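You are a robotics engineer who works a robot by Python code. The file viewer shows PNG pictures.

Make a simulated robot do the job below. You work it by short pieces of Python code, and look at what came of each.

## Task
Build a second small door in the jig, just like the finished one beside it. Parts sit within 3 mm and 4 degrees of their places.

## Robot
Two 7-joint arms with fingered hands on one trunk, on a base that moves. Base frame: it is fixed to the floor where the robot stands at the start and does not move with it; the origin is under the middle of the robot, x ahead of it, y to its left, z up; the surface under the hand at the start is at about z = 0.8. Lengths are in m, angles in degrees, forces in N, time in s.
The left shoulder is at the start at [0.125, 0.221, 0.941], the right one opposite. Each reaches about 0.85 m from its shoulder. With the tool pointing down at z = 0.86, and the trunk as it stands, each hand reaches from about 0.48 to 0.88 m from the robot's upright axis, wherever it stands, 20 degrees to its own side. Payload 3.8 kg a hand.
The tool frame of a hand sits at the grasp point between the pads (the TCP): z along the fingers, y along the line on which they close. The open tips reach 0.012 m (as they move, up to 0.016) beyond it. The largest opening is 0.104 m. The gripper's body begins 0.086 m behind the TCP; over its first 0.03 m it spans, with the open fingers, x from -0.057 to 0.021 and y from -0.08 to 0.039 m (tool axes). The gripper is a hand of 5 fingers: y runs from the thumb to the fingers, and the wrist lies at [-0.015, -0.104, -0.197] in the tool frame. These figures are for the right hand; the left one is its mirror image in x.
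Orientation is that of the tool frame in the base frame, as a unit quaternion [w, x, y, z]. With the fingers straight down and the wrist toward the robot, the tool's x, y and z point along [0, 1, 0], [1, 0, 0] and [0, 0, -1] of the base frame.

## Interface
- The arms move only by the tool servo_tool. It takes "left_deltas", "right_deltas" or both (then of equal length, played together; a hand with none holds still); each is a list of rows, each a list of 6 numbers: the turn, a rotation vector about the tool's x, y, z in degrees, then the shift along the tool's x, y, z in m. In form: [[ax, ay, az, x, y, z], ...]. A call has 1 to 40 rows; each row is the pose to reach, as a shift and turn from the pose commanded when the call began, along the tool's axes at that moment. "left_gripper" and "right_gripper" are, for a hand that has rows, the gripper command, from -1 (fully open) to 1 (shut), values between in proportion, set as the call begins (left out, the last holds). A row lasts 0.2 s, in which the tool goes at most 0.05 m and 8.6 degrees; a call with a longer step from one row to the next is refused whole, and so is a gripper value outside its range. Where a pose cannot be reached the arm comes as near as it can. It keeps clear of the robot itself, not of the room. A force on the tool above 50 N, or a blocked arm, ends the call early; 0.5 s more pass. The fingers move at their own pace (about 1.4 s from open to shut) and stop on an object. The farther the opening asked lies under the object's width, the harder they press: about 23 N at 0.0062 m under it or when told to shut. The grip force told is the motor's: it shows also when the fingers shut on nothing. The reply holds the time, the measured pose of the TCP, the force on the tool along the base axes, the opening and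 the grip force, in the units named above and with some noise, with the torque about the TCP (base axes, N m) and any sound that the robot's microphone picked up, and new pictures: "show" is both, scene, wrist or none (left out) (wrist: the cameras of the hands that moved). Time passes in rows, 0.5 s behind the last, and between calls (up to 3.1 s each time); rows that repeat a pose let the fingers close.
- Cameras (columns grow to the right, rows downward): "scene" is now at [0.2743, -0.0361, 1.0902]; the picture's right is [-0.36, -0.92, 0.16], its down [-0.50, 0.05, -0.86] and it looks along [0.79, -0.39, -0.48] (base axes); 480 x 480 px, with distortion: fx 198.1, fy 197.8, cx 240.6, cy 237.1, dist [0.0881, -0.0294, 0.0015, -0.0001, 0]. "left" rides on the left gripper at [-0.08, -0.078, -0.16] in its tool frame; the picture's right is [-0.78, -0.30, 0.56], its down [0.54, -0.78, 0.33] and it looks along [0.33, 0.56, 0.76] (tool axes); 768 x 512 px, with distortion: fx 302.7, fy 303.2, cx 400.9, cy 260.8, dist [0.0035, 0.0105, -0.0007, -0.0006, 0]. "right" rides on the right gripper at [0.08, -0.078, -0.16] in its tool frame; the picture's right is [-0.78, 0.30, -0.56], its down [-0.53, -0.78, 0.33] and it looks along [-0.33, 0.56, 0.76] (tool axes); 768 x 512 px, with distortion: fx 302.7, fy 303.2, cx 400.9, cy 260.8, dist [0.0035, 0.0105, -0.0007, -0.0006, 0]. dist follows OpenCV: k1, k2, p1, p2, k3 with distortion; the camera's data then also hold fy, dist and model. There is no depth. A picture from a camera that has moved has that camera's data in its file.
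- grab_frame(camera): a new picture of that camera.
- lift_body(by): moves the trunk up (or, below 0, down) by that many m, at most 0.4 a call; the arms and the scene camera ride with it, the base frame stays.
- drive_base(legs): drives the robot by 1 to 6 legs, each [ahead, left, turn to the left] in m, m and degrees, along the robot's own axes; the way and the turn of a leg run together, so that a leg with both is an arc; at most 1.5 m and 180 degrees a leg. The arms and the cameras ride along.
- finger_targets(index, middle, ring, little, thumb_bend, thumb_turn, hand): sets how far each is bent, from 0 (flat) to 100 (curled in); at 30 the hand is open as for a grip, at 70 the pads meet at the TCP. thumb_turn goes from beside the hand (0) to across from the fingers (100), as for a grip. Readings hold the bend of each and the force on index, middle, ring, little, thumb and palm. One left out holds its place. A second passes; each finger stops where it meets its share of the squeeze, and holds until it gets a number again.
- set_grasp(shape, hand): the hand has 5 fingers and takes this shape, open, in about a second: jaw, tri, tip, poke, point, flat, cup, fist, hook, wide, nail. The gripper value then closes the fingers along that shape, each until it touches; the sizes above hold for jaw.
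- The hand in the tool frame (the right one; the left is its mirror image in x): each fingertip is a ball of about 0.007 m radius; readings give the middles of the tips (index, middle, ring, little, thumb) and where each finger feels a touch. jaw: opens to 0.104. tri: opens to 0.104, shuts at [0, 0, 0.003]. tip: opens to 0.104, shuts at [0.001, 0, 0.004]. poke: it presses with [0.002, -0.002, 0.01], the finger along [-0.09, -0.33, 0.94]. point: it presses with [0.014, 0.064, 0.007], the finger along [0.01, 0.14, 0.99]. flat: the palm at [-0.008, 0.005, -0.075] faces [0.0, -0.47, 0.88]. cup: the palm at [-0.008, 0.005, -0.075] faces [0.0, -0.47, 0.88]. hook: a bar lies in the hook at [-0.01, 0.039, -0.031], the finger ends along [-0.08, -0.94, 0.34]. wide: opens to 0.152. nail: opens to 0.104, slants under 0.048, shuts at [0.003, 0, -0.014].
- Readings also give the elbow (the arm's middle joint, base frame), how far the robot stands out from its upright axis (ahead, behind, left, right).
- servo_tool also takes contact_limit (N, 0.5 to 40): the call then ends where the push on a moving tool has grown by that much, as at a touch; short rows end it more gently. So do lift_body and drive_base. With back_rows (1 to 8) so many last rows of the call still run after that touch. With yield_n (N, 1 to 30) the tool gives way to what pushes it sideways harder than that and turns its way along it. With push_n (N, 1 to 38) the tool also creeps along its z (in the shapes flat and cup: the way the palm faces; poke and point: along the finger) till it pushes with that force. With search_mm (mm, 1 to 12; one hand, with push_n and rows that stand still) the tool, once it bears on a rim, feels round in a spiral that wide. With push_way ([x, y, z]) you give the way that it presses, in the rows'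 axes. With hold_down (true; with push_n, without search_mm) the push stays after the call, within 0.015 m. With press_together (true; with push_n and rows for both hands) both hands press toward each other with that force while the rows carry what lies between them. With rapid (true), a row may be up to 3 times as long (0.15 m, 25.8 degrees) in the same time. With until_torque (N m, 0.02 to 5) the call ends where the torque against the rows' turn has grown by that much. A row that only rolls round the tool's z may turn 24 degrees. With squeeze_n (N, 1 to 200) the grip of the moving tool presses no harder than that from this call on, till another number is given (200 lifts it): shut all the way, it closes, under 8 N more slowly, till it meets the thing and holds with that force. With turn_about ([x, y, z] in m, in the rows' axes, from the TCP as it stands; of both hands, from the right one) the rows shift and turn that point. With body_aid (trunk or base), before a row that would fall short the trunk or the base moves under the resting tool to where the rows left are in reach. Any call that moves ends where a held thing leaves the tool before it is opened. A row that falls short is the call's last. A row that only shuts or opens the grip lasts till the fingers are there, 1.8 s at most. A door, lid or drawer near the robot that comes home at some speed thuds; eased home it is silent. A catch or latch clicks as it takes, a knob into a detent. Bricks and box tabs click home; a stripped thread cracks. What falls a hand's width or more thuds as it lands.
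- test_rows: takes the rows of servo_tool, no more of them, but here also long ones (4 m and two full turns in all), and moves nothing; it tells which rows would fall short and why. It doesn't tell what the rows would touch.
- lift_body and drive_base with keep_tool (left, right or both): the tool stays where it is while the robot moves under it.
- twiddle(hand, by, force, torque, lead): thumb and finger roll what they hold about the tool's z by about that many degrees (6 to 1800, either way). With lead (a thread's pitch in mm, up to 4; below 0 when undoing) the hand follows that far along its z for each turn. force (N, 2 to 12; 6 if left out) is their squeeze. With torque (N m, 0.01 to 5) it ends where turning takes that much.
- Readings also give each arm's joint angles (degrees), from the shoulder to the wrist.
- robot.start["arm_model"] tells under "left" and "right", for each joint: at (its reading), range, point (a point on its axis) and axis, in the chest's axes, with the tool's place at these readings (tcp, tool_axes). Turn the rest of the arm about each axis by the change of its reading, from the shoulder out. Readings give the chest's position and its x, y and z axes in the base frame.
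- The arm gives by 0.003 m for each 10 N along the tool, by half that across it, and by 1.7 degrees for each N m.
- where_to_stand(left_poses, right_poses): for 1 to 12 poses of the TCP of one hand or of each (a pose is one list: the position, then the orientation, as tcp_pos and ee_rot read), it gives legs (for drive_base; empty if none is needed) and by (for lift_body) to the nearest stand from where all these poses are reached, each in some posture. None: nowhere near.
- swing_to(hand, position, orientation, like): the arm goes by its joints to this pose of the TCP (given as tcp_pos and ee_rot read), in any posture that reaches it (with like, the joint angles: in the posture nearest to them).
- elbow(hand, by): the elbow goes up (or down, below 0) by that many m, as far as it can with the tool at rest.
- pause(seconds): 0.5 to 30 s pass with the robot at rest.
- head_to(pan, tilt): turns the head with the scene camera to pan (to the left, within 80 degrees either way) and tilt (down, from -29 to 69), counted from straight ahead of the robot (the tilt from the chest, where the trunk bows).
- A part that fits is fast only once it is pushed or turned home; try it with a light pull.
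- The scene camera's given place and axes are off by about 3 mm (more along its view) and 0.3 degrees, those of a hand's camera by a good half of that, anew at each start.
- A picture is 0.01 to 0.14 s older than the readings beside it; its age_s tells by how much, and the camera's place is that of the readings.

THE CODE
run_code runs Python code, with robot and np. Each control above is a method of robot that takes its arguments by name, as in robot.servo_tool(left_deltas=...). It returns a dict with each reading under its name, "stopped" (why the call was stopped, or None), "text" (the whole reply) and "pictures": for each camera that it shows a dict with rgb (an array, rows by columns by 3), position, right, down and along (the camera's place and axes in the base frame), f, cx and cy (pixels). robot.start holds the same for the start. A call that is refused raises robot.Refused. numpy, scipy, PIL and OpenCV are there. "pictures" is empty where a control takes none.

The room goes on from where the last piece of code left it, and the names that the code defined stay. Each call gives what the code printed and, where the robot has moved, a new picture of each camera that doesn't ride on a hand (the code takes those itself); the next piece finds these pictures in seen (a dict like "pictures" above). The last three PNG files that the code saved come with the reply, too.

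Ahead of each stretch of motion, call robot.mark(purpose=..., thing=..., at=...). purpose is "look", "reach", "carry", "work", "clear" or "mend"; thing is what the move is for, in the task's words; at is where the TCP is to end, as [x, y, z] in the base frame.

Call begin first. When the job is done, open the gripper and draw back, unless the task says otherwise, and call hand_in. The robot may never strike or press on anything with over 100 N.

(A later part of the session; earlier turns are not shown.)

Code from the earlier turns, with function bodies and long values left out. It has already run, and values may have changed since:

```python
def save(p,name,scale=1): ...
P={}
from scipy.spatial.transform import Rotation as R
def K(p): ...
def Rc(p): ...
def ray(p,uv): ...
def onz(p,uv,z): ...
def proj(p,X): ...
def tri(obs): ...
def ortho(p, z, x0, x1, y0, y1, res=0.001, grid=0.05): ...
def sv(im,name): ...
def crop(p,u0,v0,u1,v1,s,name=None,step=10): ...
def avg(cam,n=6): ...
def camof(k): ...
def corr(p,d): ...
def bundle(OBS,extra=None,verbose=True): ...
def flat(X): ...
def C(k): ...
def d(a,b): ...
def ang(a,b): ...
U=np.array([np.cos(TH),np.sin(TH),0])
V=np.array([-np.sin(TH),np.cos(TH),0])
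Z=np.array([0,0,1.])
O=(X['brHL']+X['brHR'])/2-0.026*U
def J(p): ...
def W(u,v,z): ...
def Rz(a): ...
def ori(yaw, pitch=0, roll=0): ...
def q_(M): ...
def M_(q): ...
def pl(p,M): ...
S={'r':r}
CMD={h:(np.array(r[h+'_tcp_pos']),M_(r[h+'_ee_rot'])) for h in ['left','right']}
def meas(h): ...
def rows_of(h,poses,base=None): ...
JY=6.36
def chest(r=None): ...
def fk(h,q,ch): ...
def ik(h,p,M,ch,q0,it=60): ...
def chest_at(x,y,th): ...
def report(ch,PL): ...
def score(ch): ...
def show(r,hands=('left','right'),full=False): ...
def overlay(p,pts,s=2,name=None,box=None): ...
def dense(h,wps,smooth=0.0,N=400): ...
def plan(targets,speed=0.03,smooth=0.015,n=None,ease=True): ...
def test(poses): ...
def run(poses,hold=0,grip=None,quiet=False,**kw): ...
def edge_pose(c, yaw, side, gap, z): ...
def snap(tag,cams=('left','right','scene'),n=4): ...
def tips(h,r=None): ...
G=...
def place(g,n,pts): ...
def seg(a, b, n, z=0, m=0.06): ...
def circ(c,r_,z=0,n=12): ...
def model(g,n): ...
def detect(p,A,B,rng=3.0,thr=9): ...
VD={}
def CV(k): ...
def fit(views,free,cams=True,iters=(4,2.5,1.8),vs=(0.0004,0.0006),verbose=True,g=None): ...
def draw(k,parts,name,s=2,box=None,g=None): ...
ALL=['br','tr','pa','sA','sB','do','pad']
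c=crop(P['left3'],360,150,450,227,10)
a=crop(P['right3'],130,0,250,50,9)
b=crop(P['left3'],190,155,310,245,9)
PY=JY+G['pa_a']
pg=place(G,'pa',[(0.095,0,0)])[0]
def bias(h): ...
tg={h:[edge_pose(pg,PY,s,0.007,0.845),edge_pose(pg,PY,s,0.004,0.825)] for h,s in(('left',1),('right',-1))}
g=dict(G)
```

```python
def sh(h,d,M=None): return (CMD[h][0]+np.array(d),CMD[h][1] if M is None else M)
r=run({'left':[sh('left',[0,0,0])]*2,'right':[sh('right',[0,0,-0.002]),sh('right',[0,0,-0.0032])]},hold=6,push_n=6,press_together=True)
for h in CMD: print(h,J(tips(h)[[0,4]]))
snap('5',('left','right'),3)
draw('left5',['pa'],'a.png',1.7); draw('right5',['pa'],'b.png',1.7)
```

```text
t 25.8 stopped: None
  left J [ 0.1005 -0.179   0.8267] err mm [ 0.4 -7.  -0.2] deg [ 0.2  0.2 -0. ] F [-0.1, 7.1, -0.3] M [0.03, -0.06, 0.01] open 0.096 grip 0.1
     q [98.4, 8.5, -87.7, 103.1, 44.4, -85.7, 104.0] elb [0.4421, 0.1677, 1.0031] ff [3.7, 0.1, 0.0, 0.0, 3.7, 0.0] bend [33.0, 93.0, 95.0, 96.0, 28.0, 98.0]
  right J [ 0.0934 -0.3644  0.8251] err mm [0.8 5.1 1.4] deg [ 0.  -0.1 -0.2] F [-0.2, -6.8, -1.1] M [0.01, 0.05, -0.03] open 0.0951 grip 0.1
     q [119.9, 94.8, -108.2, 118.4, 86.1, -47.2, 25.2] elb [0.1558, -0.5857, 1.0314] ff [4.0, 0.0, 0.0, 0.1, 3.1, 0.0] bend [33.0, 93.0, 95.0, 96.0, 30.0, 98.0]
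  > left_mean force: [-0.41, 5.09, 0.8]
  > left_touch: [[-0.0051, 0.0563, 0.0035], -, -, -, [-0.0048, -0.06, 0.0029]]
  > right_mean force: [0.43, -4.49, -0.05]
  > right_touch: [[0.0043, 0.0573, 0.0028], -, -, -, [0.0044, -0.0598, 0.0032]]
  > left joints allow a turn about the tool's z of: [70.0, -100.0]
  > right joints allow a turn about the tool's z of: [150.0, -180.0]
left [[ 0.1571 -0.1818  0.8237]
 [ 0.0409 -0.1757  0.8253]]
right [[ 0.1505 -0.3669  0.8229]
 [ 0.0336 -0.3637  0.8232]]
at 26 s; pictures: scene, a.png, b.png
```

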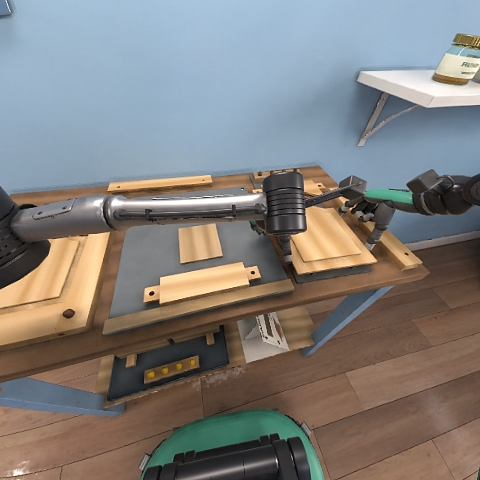

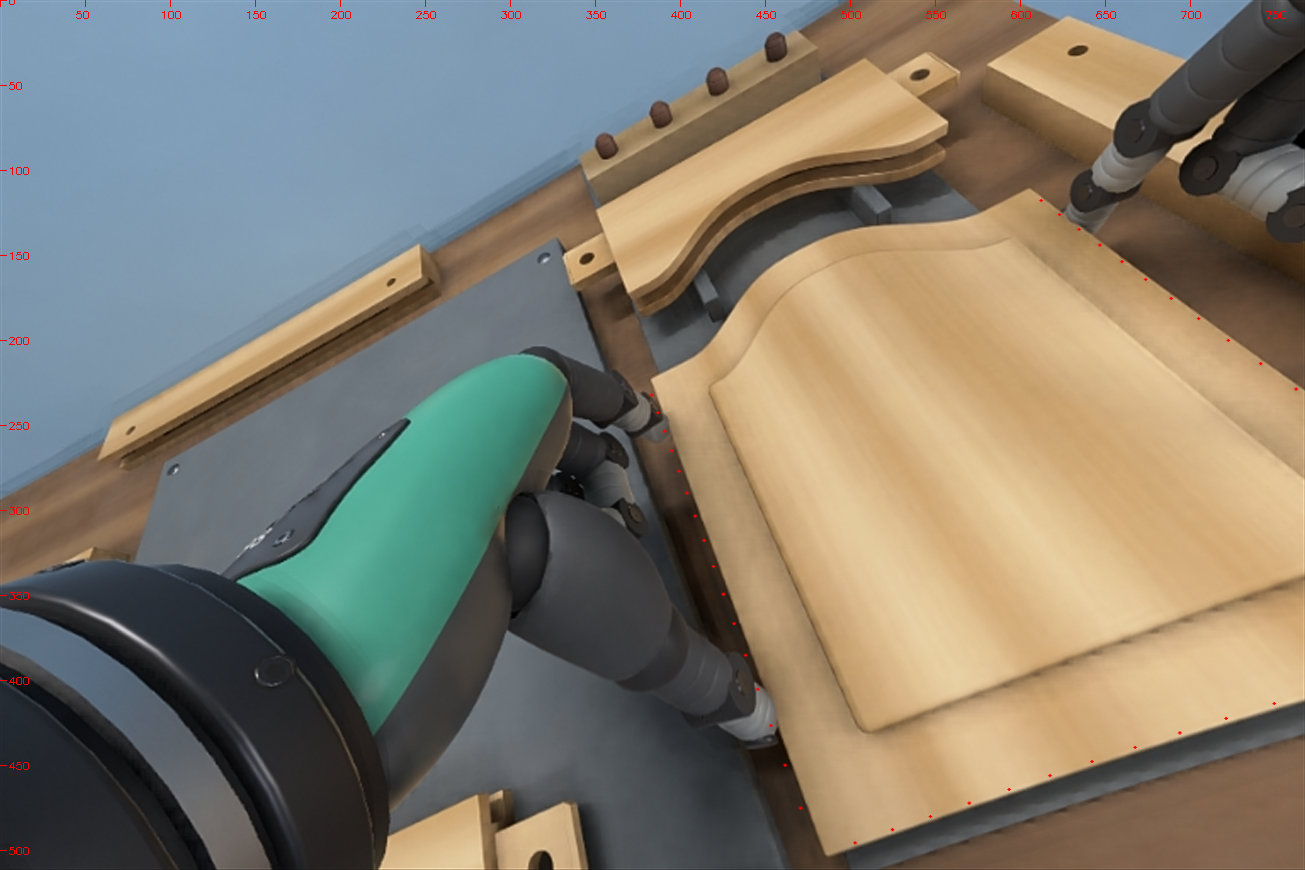

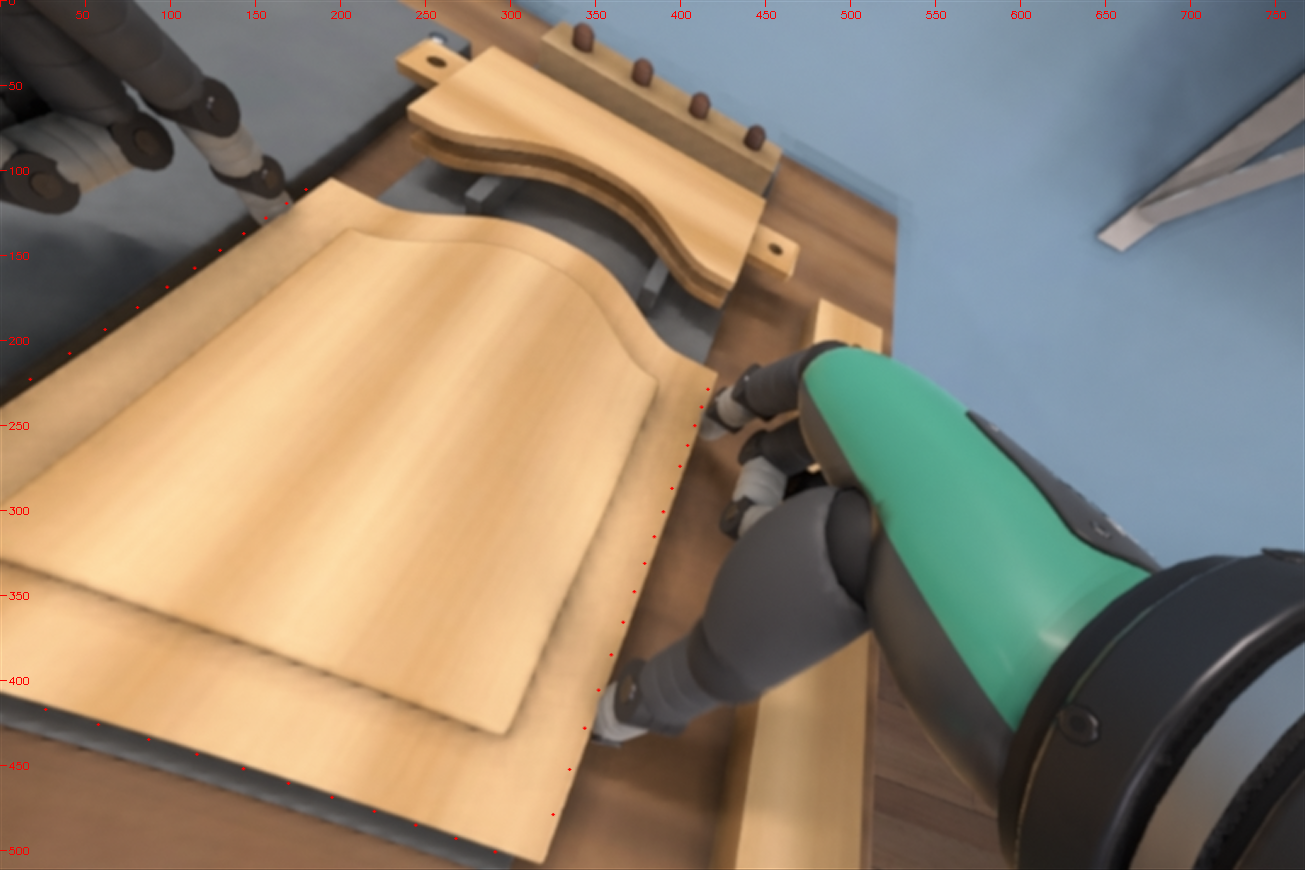

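```python
robot.mark(purpose='carry',thing='panel',at=W(0.14,-0.095,0.8235).tolist())
r=run(plan({h:[sh(h,[0,0,0.028])] for h in CMD},n=6),hold=1,push_n=7,press_together=True)
for h in CMD: print(h,J(tips(h)[[0,4]]))
snap('6',('left','right'),3)
g=dict(G); g['pa_z']+=0.028; g['pa_v']-=0.002
fit({'left6':['br','tr','pa','sA'],'right6':['tr','pa']},['pa_u','pa_v','pa_a','pa_z'],cams=False,iters=(8,5,3,2),vs=(0.0015,0.003),g=g)
draw('left6',ALL,'a.png',1.7,g=g); draw('right6',ALL,'b.png',1.7,g=g)
```

```text
t 28.0 stopped: None
  left J [ 0.1013 -0.1777  0.855 ] err mm [0.9 1.3 0.3] deg [-0.1  0.   0.7] F [-0.5, 7.1, -0.7] M [0.03, 0.06, 0.33] open 0.0949 grip 0.1
     q [100.1, 8.1, -84.7, 103.2, 46.8, -88.5, 103.0] elb [0.4444, 0.1622, 1.0124] ff [6.2, 0.0, 0.0, 0.1, 0.1, 0.0] bend [36.0, 93.0, 95.0, 96.0, 34.0, 97.0]
  right J [ 0.0932 -0.3643  0.8524] err mm [-0.2  0.1 -0.7] deg [-0.   0.  -0.3] F [-0.1, -5.7, -1.1] M [-0.01, 0.05, -0.31] open 0.091 grip 0.0
     q [121.3, 95.0, -104.8, 118.8, 88.0, -51.7, 25.7] elb [0.1581, -0.5827, 1.0351] ff [6.0, 0.0, 0.1, 0.0, 0.0, 0.0] bend [36.0, 93.0, 95.0, 96.0, 33.0, 97.0]
  > left_touch: [[-0.0056, 0.0479, 0.0074], -, -, -, -]
  > right_touch: [[0.0037, 0.0498, 0.0036], -, -, -, -]
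  > left joints allow a turn about the tool's z of: [210.0, -100.0]
  > right joints allow a turn about the tool's z of: [160.0, -180.0]
left [[ 0.1481 -0.1805  0.8492]
 [ 0.0419 -0.1769  0.8536]]
right [[ 0.1433 -0.3657  0.8485]
 [ 0.0332 -0.3617  0.8513]]
left6 view mm [-0.1 -0.7  0.6] deg [ 0.06  0.04 -0.06] {'br': (15, 0.2), 'tr': (55, 0.09), 'pa': (19, 0.1), 'sA': (78, 0.08)}
right6 view mm [ 2.4  1.2 -1.2] deg [-0.02 -0.19 -0.28] {'tr': (55, 0.17), 'pa': (21, 0.07)}
{'pa_u': 0.0002, 'pa_v': -0.2704, 'pa_a': -1.8089, 'pa_z': 0.8559}
at 28 s; pictures: scene, a.png, b.png
```

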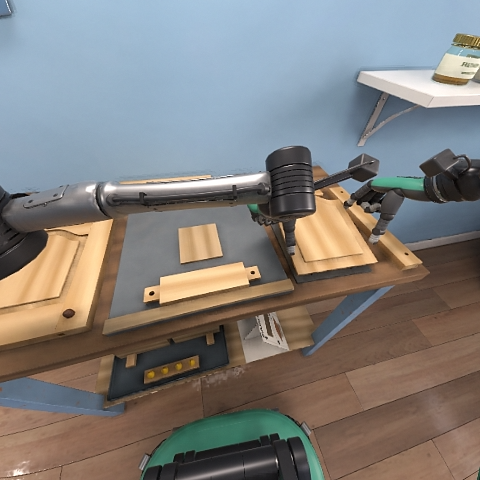

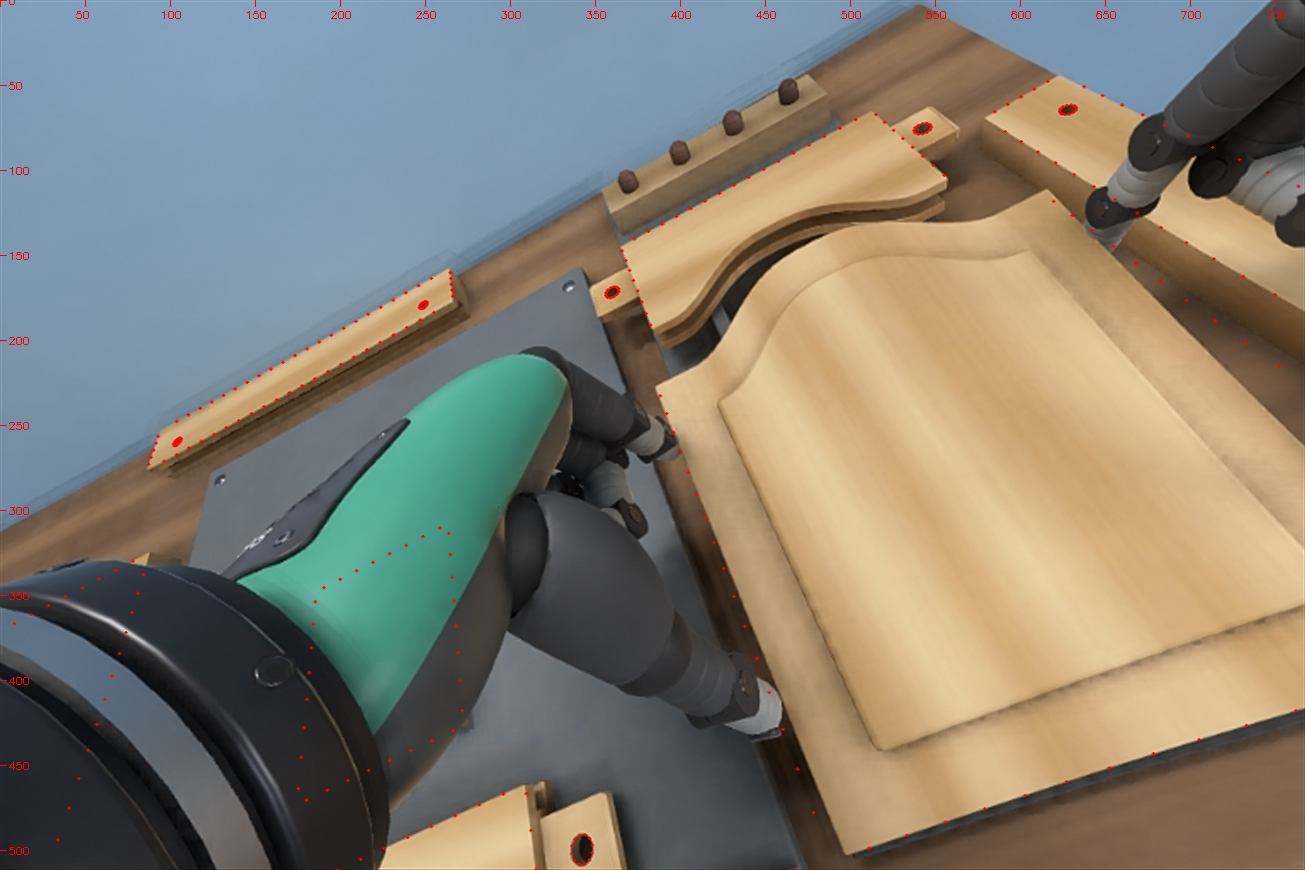

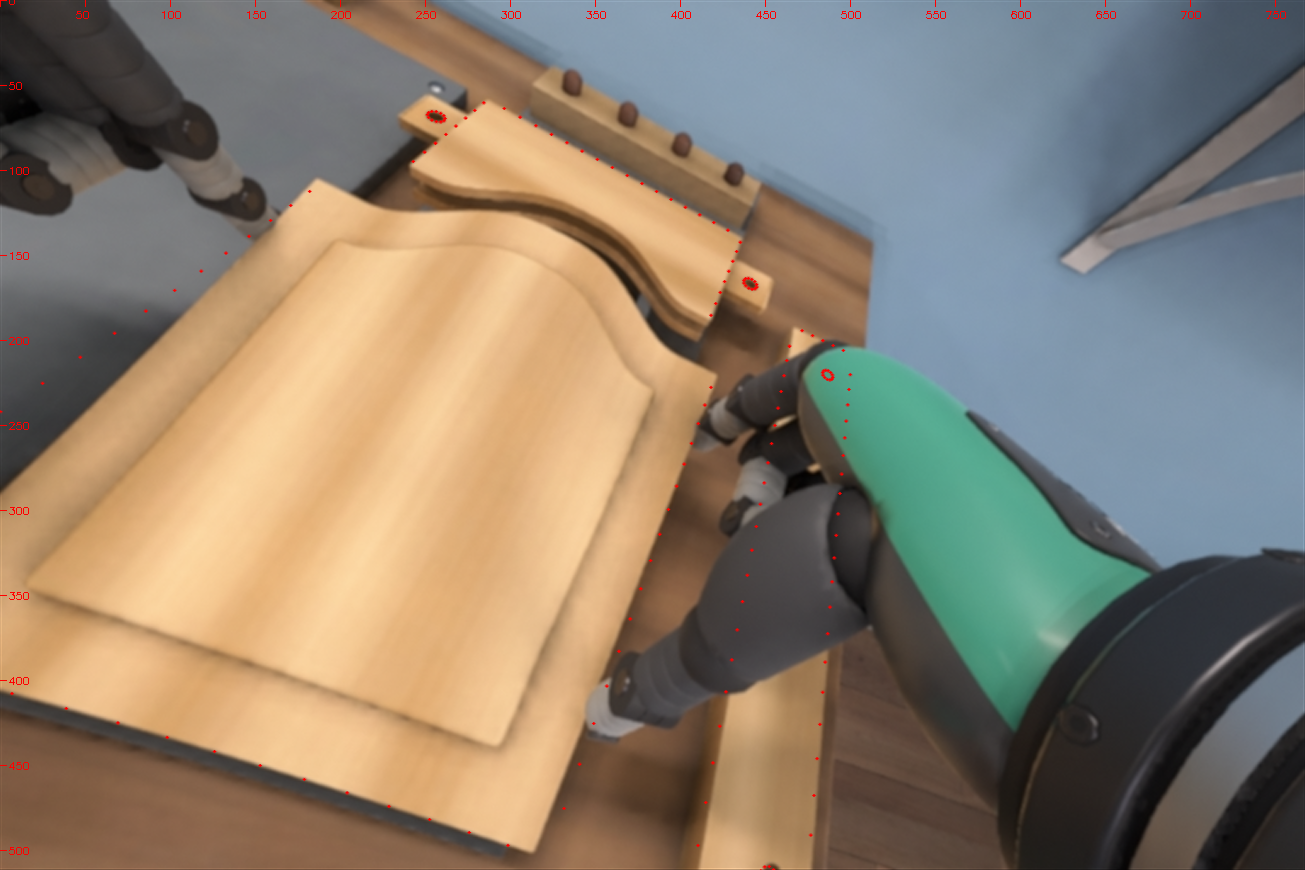

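```python
def place(g,n,pts):
    M=R.from_euler('ZYX',[g[n+'_a'],-g.get(n+'_pitch_a',0),g.get(n+'_roll_a',0)],degrees=True).as_matrix()
    q=np.array(pts,float)@M.T+[g[n+'_u'],g[n+'_v'],g[n+'_z']]
    return O+q@np.array([U,V,Z])
g=dict(G); g.update(pa_v=-0.269,pa_pitch_a=10,pa_roll_a=0,pa_z=0.8275,pa_u=0.0)
for k in ['left6','right6']: VD.pop(k)
fit({'left6':['br','tr','pa','sA'],'right6':['tr','pa']},['pa_u','pa_v','pa_a','pa_z','pa_pitch_a','pa_roll_a'],cams=False,iters=(10,6,3,2),vs=(0.0015,0.003),g=g)
print(J(place(g,'pa',[(0.146,0.087,0),(0.146,-0.087,0),(0.035,0,0)])))
print(S['r']['left_fingertips'],S['r']['right_fingertips'])
robot.mark(purpose='mend',thing='panel',at=W(0.093,-0.365,0.822).tolist())
r=run(plan({h:[sh(h,[0,0,-0.025])] for h in CMD},n=6),push_n=6,press_together=True)
for h in CMD: print(h,J(tips(h)[[0,4]]))
snap('7',('left','right'),2)
draw('left7',ALL,'a.png',1.5); draw('right7',ALL,'b.png',1.5)
```

```text
left6 view mm [-0.  -0.9  0.6] deg [ 0.03  0.03 -0.06] {'br': (15, 0.3), 'tr': (55, 0.08), 'pa': (39, 0.08), 'sA': (78, 0.07)}
right6 view mm [ 1.   1.5 -1.6] deg [ 0.    0.02 -0.19] {'tr': (55, 0.19), 'pa': (39, 0.11)}
{'pa_u': -0.0032, 'pa_v': -0.2703, 'pa_a': -1.8225, 'pa_z': 0.8281, 'pa_pitch_a': 9.953, 'pa_roll_a': -0.0981}
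[[ 0.1433 -0.1879  0.8532]
 [ 0.1377 -0.3618  0.8535]
 [ 0.0312 -0.2714  0.8342]]
[[-0.0001, 0.0469, 0.0058], [0.0099, -0.0025, -0.0476], [0.0248, -0.007, -0.0551], [0.0373, -0.0073, -0.0627], [-0.0004, -0.0594, 0.0018]] [[-0.0001, 0.0501, 0.0041], [-0.01, -0.0035, -0.0478], [-0.0249, -0.0077, -0.055], [-0.0364, -0.0075, -0.0616], [-0.0004, -0.06, 0.0009]]
t 30.0 stopped: None
  left J [ 0.1007 -0.1819  0.832 ] err mm [-0.6 -4.3  2. ] deg [-0.1  0.  -0.6] F [0.0, 2.1, 3.1] M [0.0, 0.03, -0.01] open 0.0985 grip 0.1
     q [97.9, 8.2, -86.6, 102.9, 44.1, -86.3, 103.5] elb [0.4436, 0.1618, 0.9998] ff [1.6, 0.0, 0.0, 0.2, 2.1, 0.1] bend [29.0, 93.0, 95.0, 96.0, 34.0, 97.0]
  right J [ 0.0922 -0.3615  0.8275] err mm [-1.   2.8  0.1] deg [-0.1 -0.1  0.5] F [0.0, -2.0, 0.7] M [0.03, -0.01, -0.09] open 0.0926 grip 0.0
     q [118.6, 94.7, -106.5, 118.6, 86.3, -47.5, 25.4] elb [0.1569, -0.5859, 1.0311] ff [1.3, 0.1, 0.1, 0.0, 0.0, 0.0] bend [37.0, 93.0, 95.0, 96.0, 33.0, 97.0]
  > left_touch: [[-0.0019, 0.0589, 0.0069], -, -, -, [0.0009, -0.0596, 0.0073]]
  > right_touch: [[0.0089, 0.0465, -0.0042], -, -, -, -]
  > left joints allow a turn about the tool's z of: [210.0, -100.0]
  > right joints allow a turn about the tool's z of: [150.0, -180.0]
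left [[ 0.1599 -0.1873  0.8303]
 [ 0.0405 -0.1807  0.8312]]
right [[ 0.1388 -0.3581  0.8226]
 [ 0.0322 -0.3593  0.8263]]
at 30 s; pictures: scene, a.png, b.png
```

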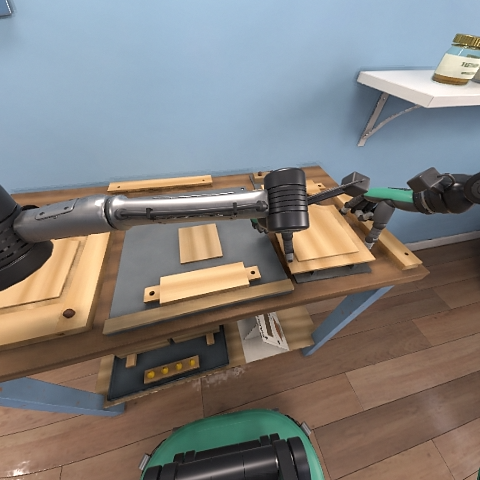

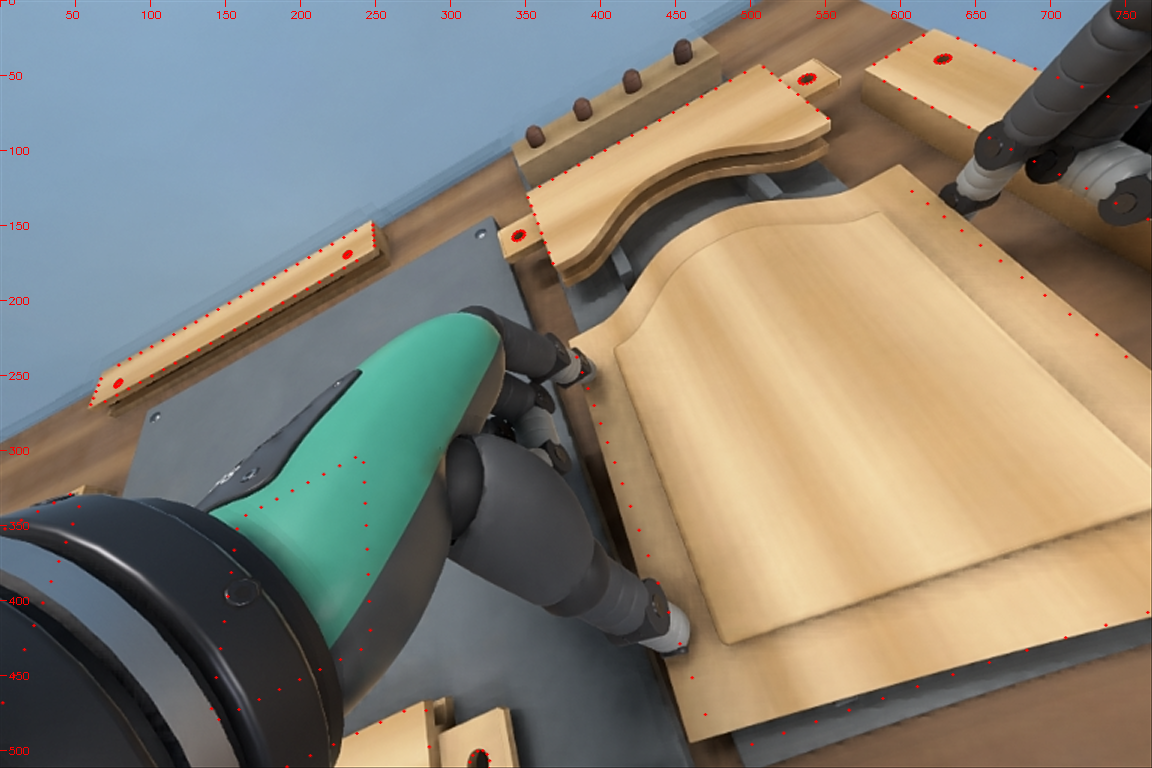

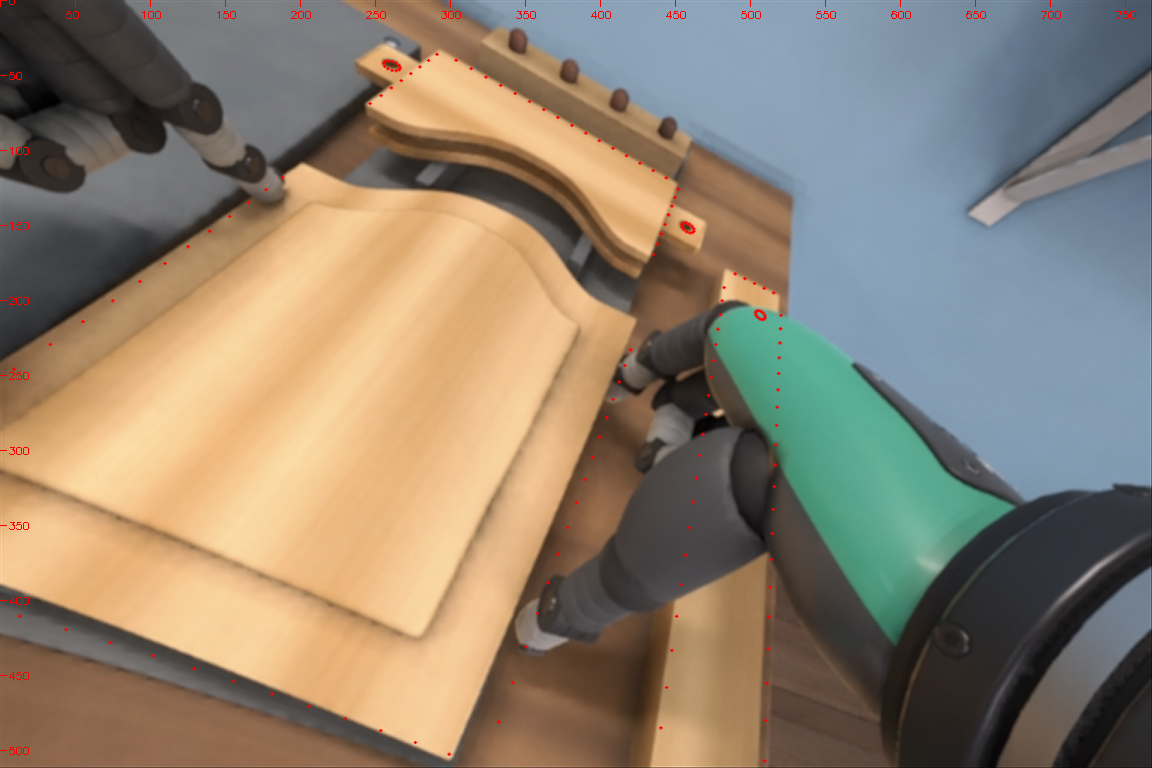

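```python
robot.mark(purpose='mend',thing='panel',at=W(0.093,-0.372,0.826).tolist())
r=run(plan({'left':[sh('left',[0,0,0.007]),sh('left',0.02*V+[0,0,0.007])],'right':[sh('right',-0.005*V),sh('right',-0.012*V)]},n=5,smooth=0.002),hold=1)
for h in CMD: print(h,J(tips(h)[[0,4]]))
snap('8',('left','right'),3)
g=dict(G); g.update(pa_v=-0.261,pa_a=-4.5,pa_pitch_a=0,pa_roll_a=0)
fit({'left8':['br','tr','pa','sA'],'right8':['tr','pa']},['pa_u','pa_v','pa_a'],cams=False,iters=(14,8,4,2),vs=(0.0015,0.003),g=g)
draw('left8',ALL,'a.png',1.5,g=g); draw('right8',ALL,'b.png',1.5,g=g)
```

```text
t 31.7 stopped: None
  left J [ 0.0991 -0.1602  0.8376] err mm [-1.6  1.7 -1.4] deg [-0.  -0.  -0.1] F [0.4, 0.1, -1.1] M [-0.02, 0.0, -0.01] open 0.0893 grip 0.0
     q [97.8, 12.1, -85.7, 107.2, 44.5, -87.1, 103.0] elb [0.4427, 0.1833, 1.0025] ff [0.1, 0.1, 0.0, 0.1, 0.1, 0.1] bend [32.0, 93.0, 95.0, 96.0, 35.0, 97.0]
  right J [ 0.0945 -0.3753  0.8283] err mm [ 2.3 -1.8  0.8] deg [0.1 0.1 0. ] F [0.0, 0.1, -0.8] M [0.0, 0.01, -0.07] open 0.0917 grip 0.0
     q [118.4, 95.1, -106.2, 116.9, 88.4, -47.6, 22.3] elb [0.1584, -0.5862, 1.0351] ff [0.0, 0.0, 0.0, 0.1, 0.1, 0.0] bend [31.0, 93.0, 95.0, 96.0, 33.0, 97.0]
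  > left joints allow a turn about the tool's z of: [240.0, -90.0]
  > right joints allow a turn about the tool's z of: [160.0, -180.0]
left [[ 0.1576 -0.1639  0.8354]
 [ 0.0389 -0.1589  0.8368]]
right [[ 0.1539 -0.3771  0.826 ]
 [ 0.0345 -0.3732  0.8272]]
left8 view mm [-1.  -1.1  0.4] deg [-0.05  0.03 -0.12] {'br': (20, 0.43), 'tr': (55, 0.06), 'pa': (37, 0.06), 'sA': (78, 0.06)}
right8 view mm [-1.  -0.4 -1.1] deg [ 0.01  0.05 -0.03] {'tr': (55, 0.13), 'pa': (36, 0.09)}
{'pa_u': 0.0025, 'pa_v': -0.259, 'pa_a': -4.3653}
at 32 s; pictures: scene, a.png, b.png
```

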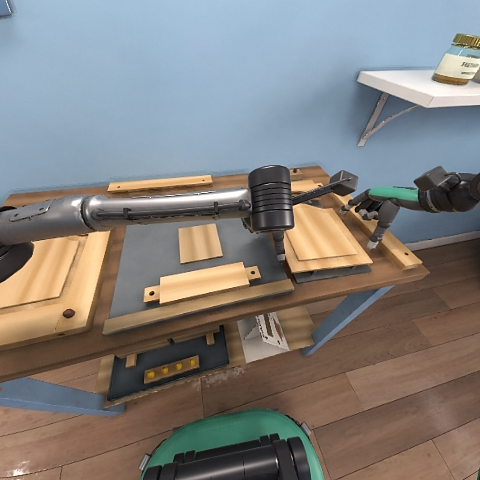

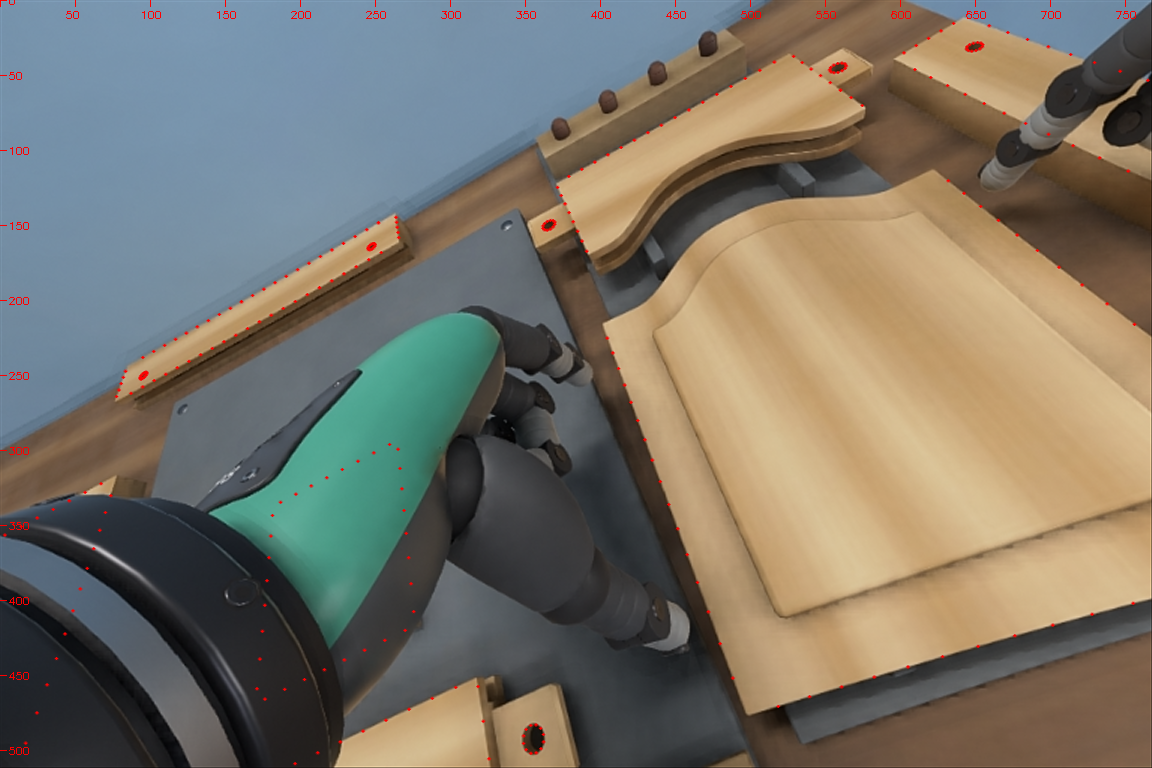

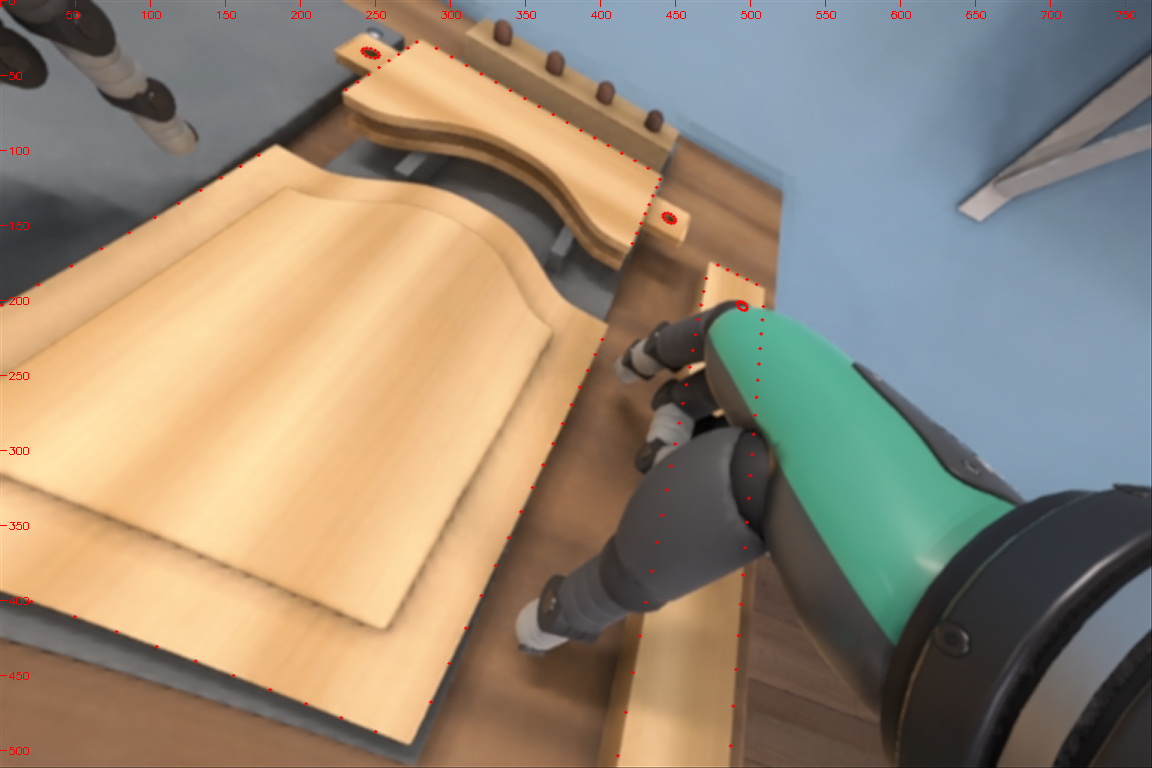

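```python
def edge_pose(c,yaw,side,gap,z,roll=22):
    M=ori(yaw,0,-roll*side); b=c+Rz(yaw)[:,1]*side*(0.0877+0.0055+gap); b[2]=z
    return b-M@np.array([0,-0.001,0.002]),M
g2=dict(g,pa_v=-0.266,pa_a=-3.0); PY=JY+g2['pa_a']; pg=place(g2,'pa',[(0.087,0,0)])[0]
robot.mark(purpose='reach',thing='panel',at=edge_pose(pg,PY,-1,0,0.818)[0].tolist())
tg={'left':[edge_pose(pg,PY,1,0.013,0.8235),edge_pose(pg,PY,1,0.002,0.8215),edge_pose(pg,PY,1,0.003,0.818)],
    'right':[edge_pose(pg,PY,-1,0.006,0.8175)]}
r=run(plan(tg,n=10,smooth=0.002),hold=1,contact_limit=6)
for h in CMD: print(h,J(tips(h)[[0,4]]))
snap('9',('left','right'),3)
g=dict(g2); fit({'left9':['br','tr','pa','sA'],'right9':['tr','pa']},['pa_u','pa_v','pa_a'],cams=False,iters=(14,8,4,2),vs=(0.0015,0.003),g=g)
def vshift(k): return Rc(P[k])@VD[k][:3]
print('view shifts J',[np.round(np.array([U,V,Z])@vshift(k)*1000,1) for k in('left9','right9')])
draw('left9',ALL,'a.png',1.5,g=g); draw('right9',ALL,'b.png',1.5,g=g)
```

```text
t 34.4 stopped: None
  left J [ 0.0943 -0.1724  0.8183] err mm [-1.2  1.4 -1.6] deg [ 0.1 -0.2 -0.2] F [-0.4, 1.2, 1.6] M [0.02, 0.03, -0.01] open 0.0893 grip 0.1
     q [93.9, 14.4, -87.3, 109.5, 38.7, -80.2, 107.3] elb [0.4369, 0.1959, 0.9816] ff [0.0, 0.1, 0.1, 0.0, 1.3, 0.0] bend [32.0, 93.0, 95.0, 96.0, 35.0, 97.0]
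  right J [ 0.0861 -0.3723  0.8193] err mm [ 0.9 -1.9 -0.1] deg [0.  0.3 0.1] F [0.3, 0.4, -0.1] M [-0.02, -0.01, 0.01] open 0.0917 grip 0.0
     q [116.9, 97.0, -107.6, 115.2, 97.2, -43.7, 17.4] elb [0.1466, -0.5824, 1.0281] ff [0.0, 0.0, 0.1, 0.0, 0.1, 0.0] bend [31.0, 93.0, 95.0, 96.0, 33.0, 97.0]
  > left_touch: [-, -, -, -, [-0.0002, -0.0584, 0.001]]
  > left joints allow a turn about the tool's z of: [70.0, -90.0]
  > right joints allow a turn about the tool's z of: [160.0, -170.0]
left [[ 0.1527 -0.1773  0.8167]
 [ 0.0341 -0.1701  0.8171]]
right [[ 0.1454 -0.3744  0.8166]
 [ 0.0261 -0.3693  0.8187]]
left9 view mm [1.  0.  0.5] deg [-0.   -0.03 -0.15] {'br': (11, 0.44), 'tr': (56, 0.08), 'pa': (40, 0.05), 'sA': (72, 0.09)}
right9 view mm [ 0.3  0.  -0.6] deg [ 0.    0.09 -0.03] {'tr': (54, 0.08), 'pa': (40, 0.09)}
{'pa_u': 0.0023, 'pa_v': -0.2619, 'pa_a': -3.6137}
view shifts J [array([-0.1, -0.9, -0.7]), array([-0.3, -0.3,  0.6])]
at 35 s; pictures: scene, a.png, b.png
```

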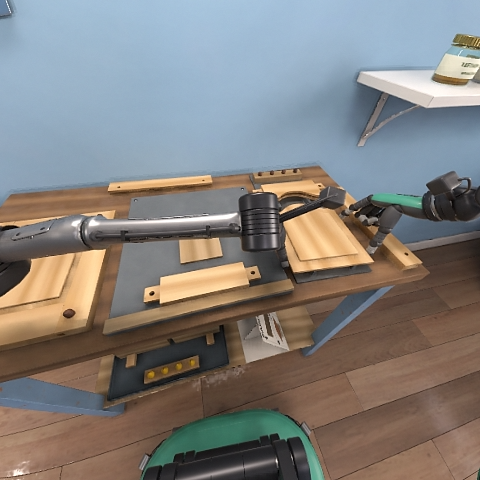

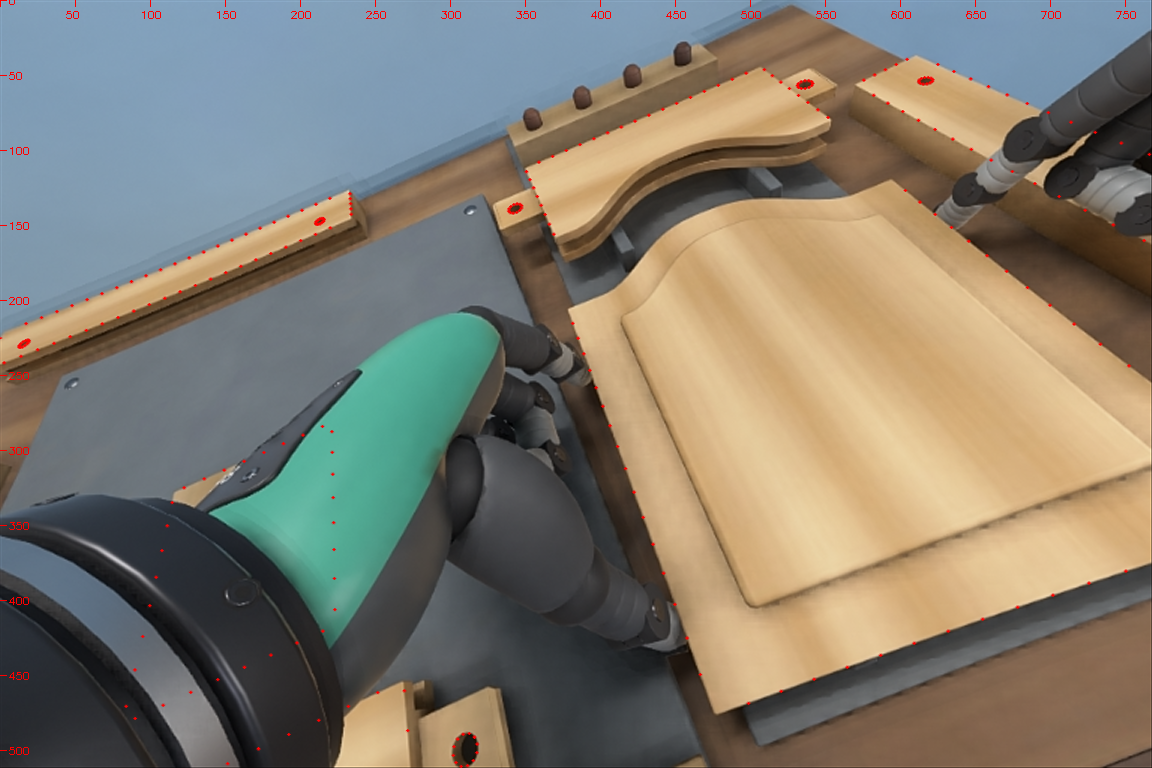

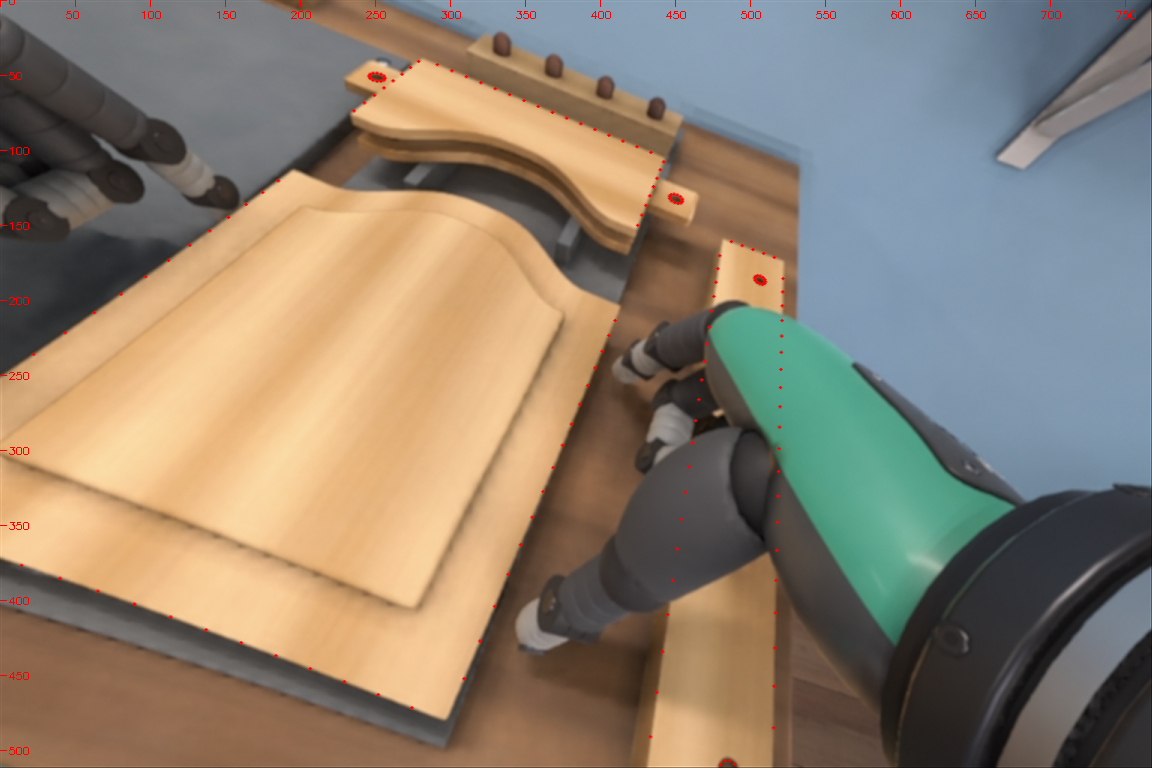

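```python
r=run(plan({'left':[sh('left',-0.0035*V+[0,0,0.0022])],'right':[sh('right',0.005*V)]},n=3),hold=7,push_n=9,press_together=True)
for h in CMD: print(h,J(tips(h)[[0,4]]),r[h+'_fingertips'][0],r[h+'_fingertips'][4])
snap('10',('left','right'),2)
g=dict(g,pa_v=-0.266,pa_a=-3.0); PFREE=['pa_u','pa_v','pa_a','pa_z','pa_pitch_a','pa_roll_a']
fit({'left10':['br','tr','pa','sA'],'right10':['tr','pa']},PFREE,cams=False,iters=(10,6,3,2),vs=(0.0015,0.003),g=g)
draw('left10',ALL,'a.png',1.5,g=g); draw('right10',ALL,'b.png',1.5,g=g)
```

```text
t 39.2 stopped: None
  left J [ 0.0954 -0.1788  0.8197] err mm [-0.  -1.5 -2.4] deg [ 0.2 -0.2  0.2] F [-0.9, 11.3, -2.0] M [-0.02, 0.02, -0.03] open 0.0853 grip 0.1
     q [93.9, 12.9, -87.0, 108.0, 38.6, -81.0, 107.2] elb [0.4381, 0.1865, 0.9827] ff [5.7, 0.0, 0.0, 0.0, 5.1, 0.0] bend [37.0, 93.0, 95.0, 96.0, 38.0, 99.0]
  right J [ 0.087  -0.3628  0.8194] err mm [1.9 2.6 0. ] deg [-0.1  0.3 -0. ] F [0.1, -10.2, -1.4] M [0.01, 0.01, 0.04] open 0.096 grip 0.1
     q [116.4, 96.8, -107.1, 116.6, 95.4, -43.4, 19.9] elb [0.1482, -0.585, 1.0303] ff [5.3, 0.1, 0.1, 0.1, 5.8, 0.0] bend [33.0, 93.0, 95.0, 96.0, 28.0, 98.0]
  > left_mean force: [-0.19, 9.94, -0.79]
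  > left_touch: [[-0.0063, 0.0498, -0.0029], -, -, -, [-0.0077, -0.0566, -0.004]]
  > right_mean force: [0.65, -9.78, -0.59]
  > right_touch: [[0.0055, 0.056, -0.0016], -, -, -, [0.006, -0.0594, -0.002]]
  > left joints allow a turn about the tool's z of: [70.0, -90.0]
  > right joints allow a turn about the tool's z of: [160.0, -180.0]
left [[ 0.1442 -0.184   0.816 ]
 [ 0.039  -0.1782  0.8176]] [-0.0011, 0.0489, 0.0046] [-0.0013, -0.0564, 0.0025]
right [[ 0.1426 -0.3651  0.8169]
 [ 0.0255 -0.3597  0.8182]] [-0.0002, 0.0556, 0.0023] [-0.0006, -0.0616, 0.0013]
left10 view mm [1.5 0.8 0.2] deg [-0.02  0.01 -0.02] {'br': (8, 0.34), 'tr': (56, 0.09), 'pa': (40, 0.05), 'sA': (72, 0.08)}
right10 view mm [ 0.3  0.4 -1.7] deg [-0.02  0.05 -0.04] {'tr': (54, 0.16), 'pa': (42, 0.08)}
{'pa_u': 0.0018, 'pa_v': -0.2678, 'pa_a': -2.7529, 'pa_z': 0.8306, 'pa_pitch_a': -0.5509, 'pa_roll_a': 0.8005}
at 39 s; pictures: scene, a.png, b.png
```

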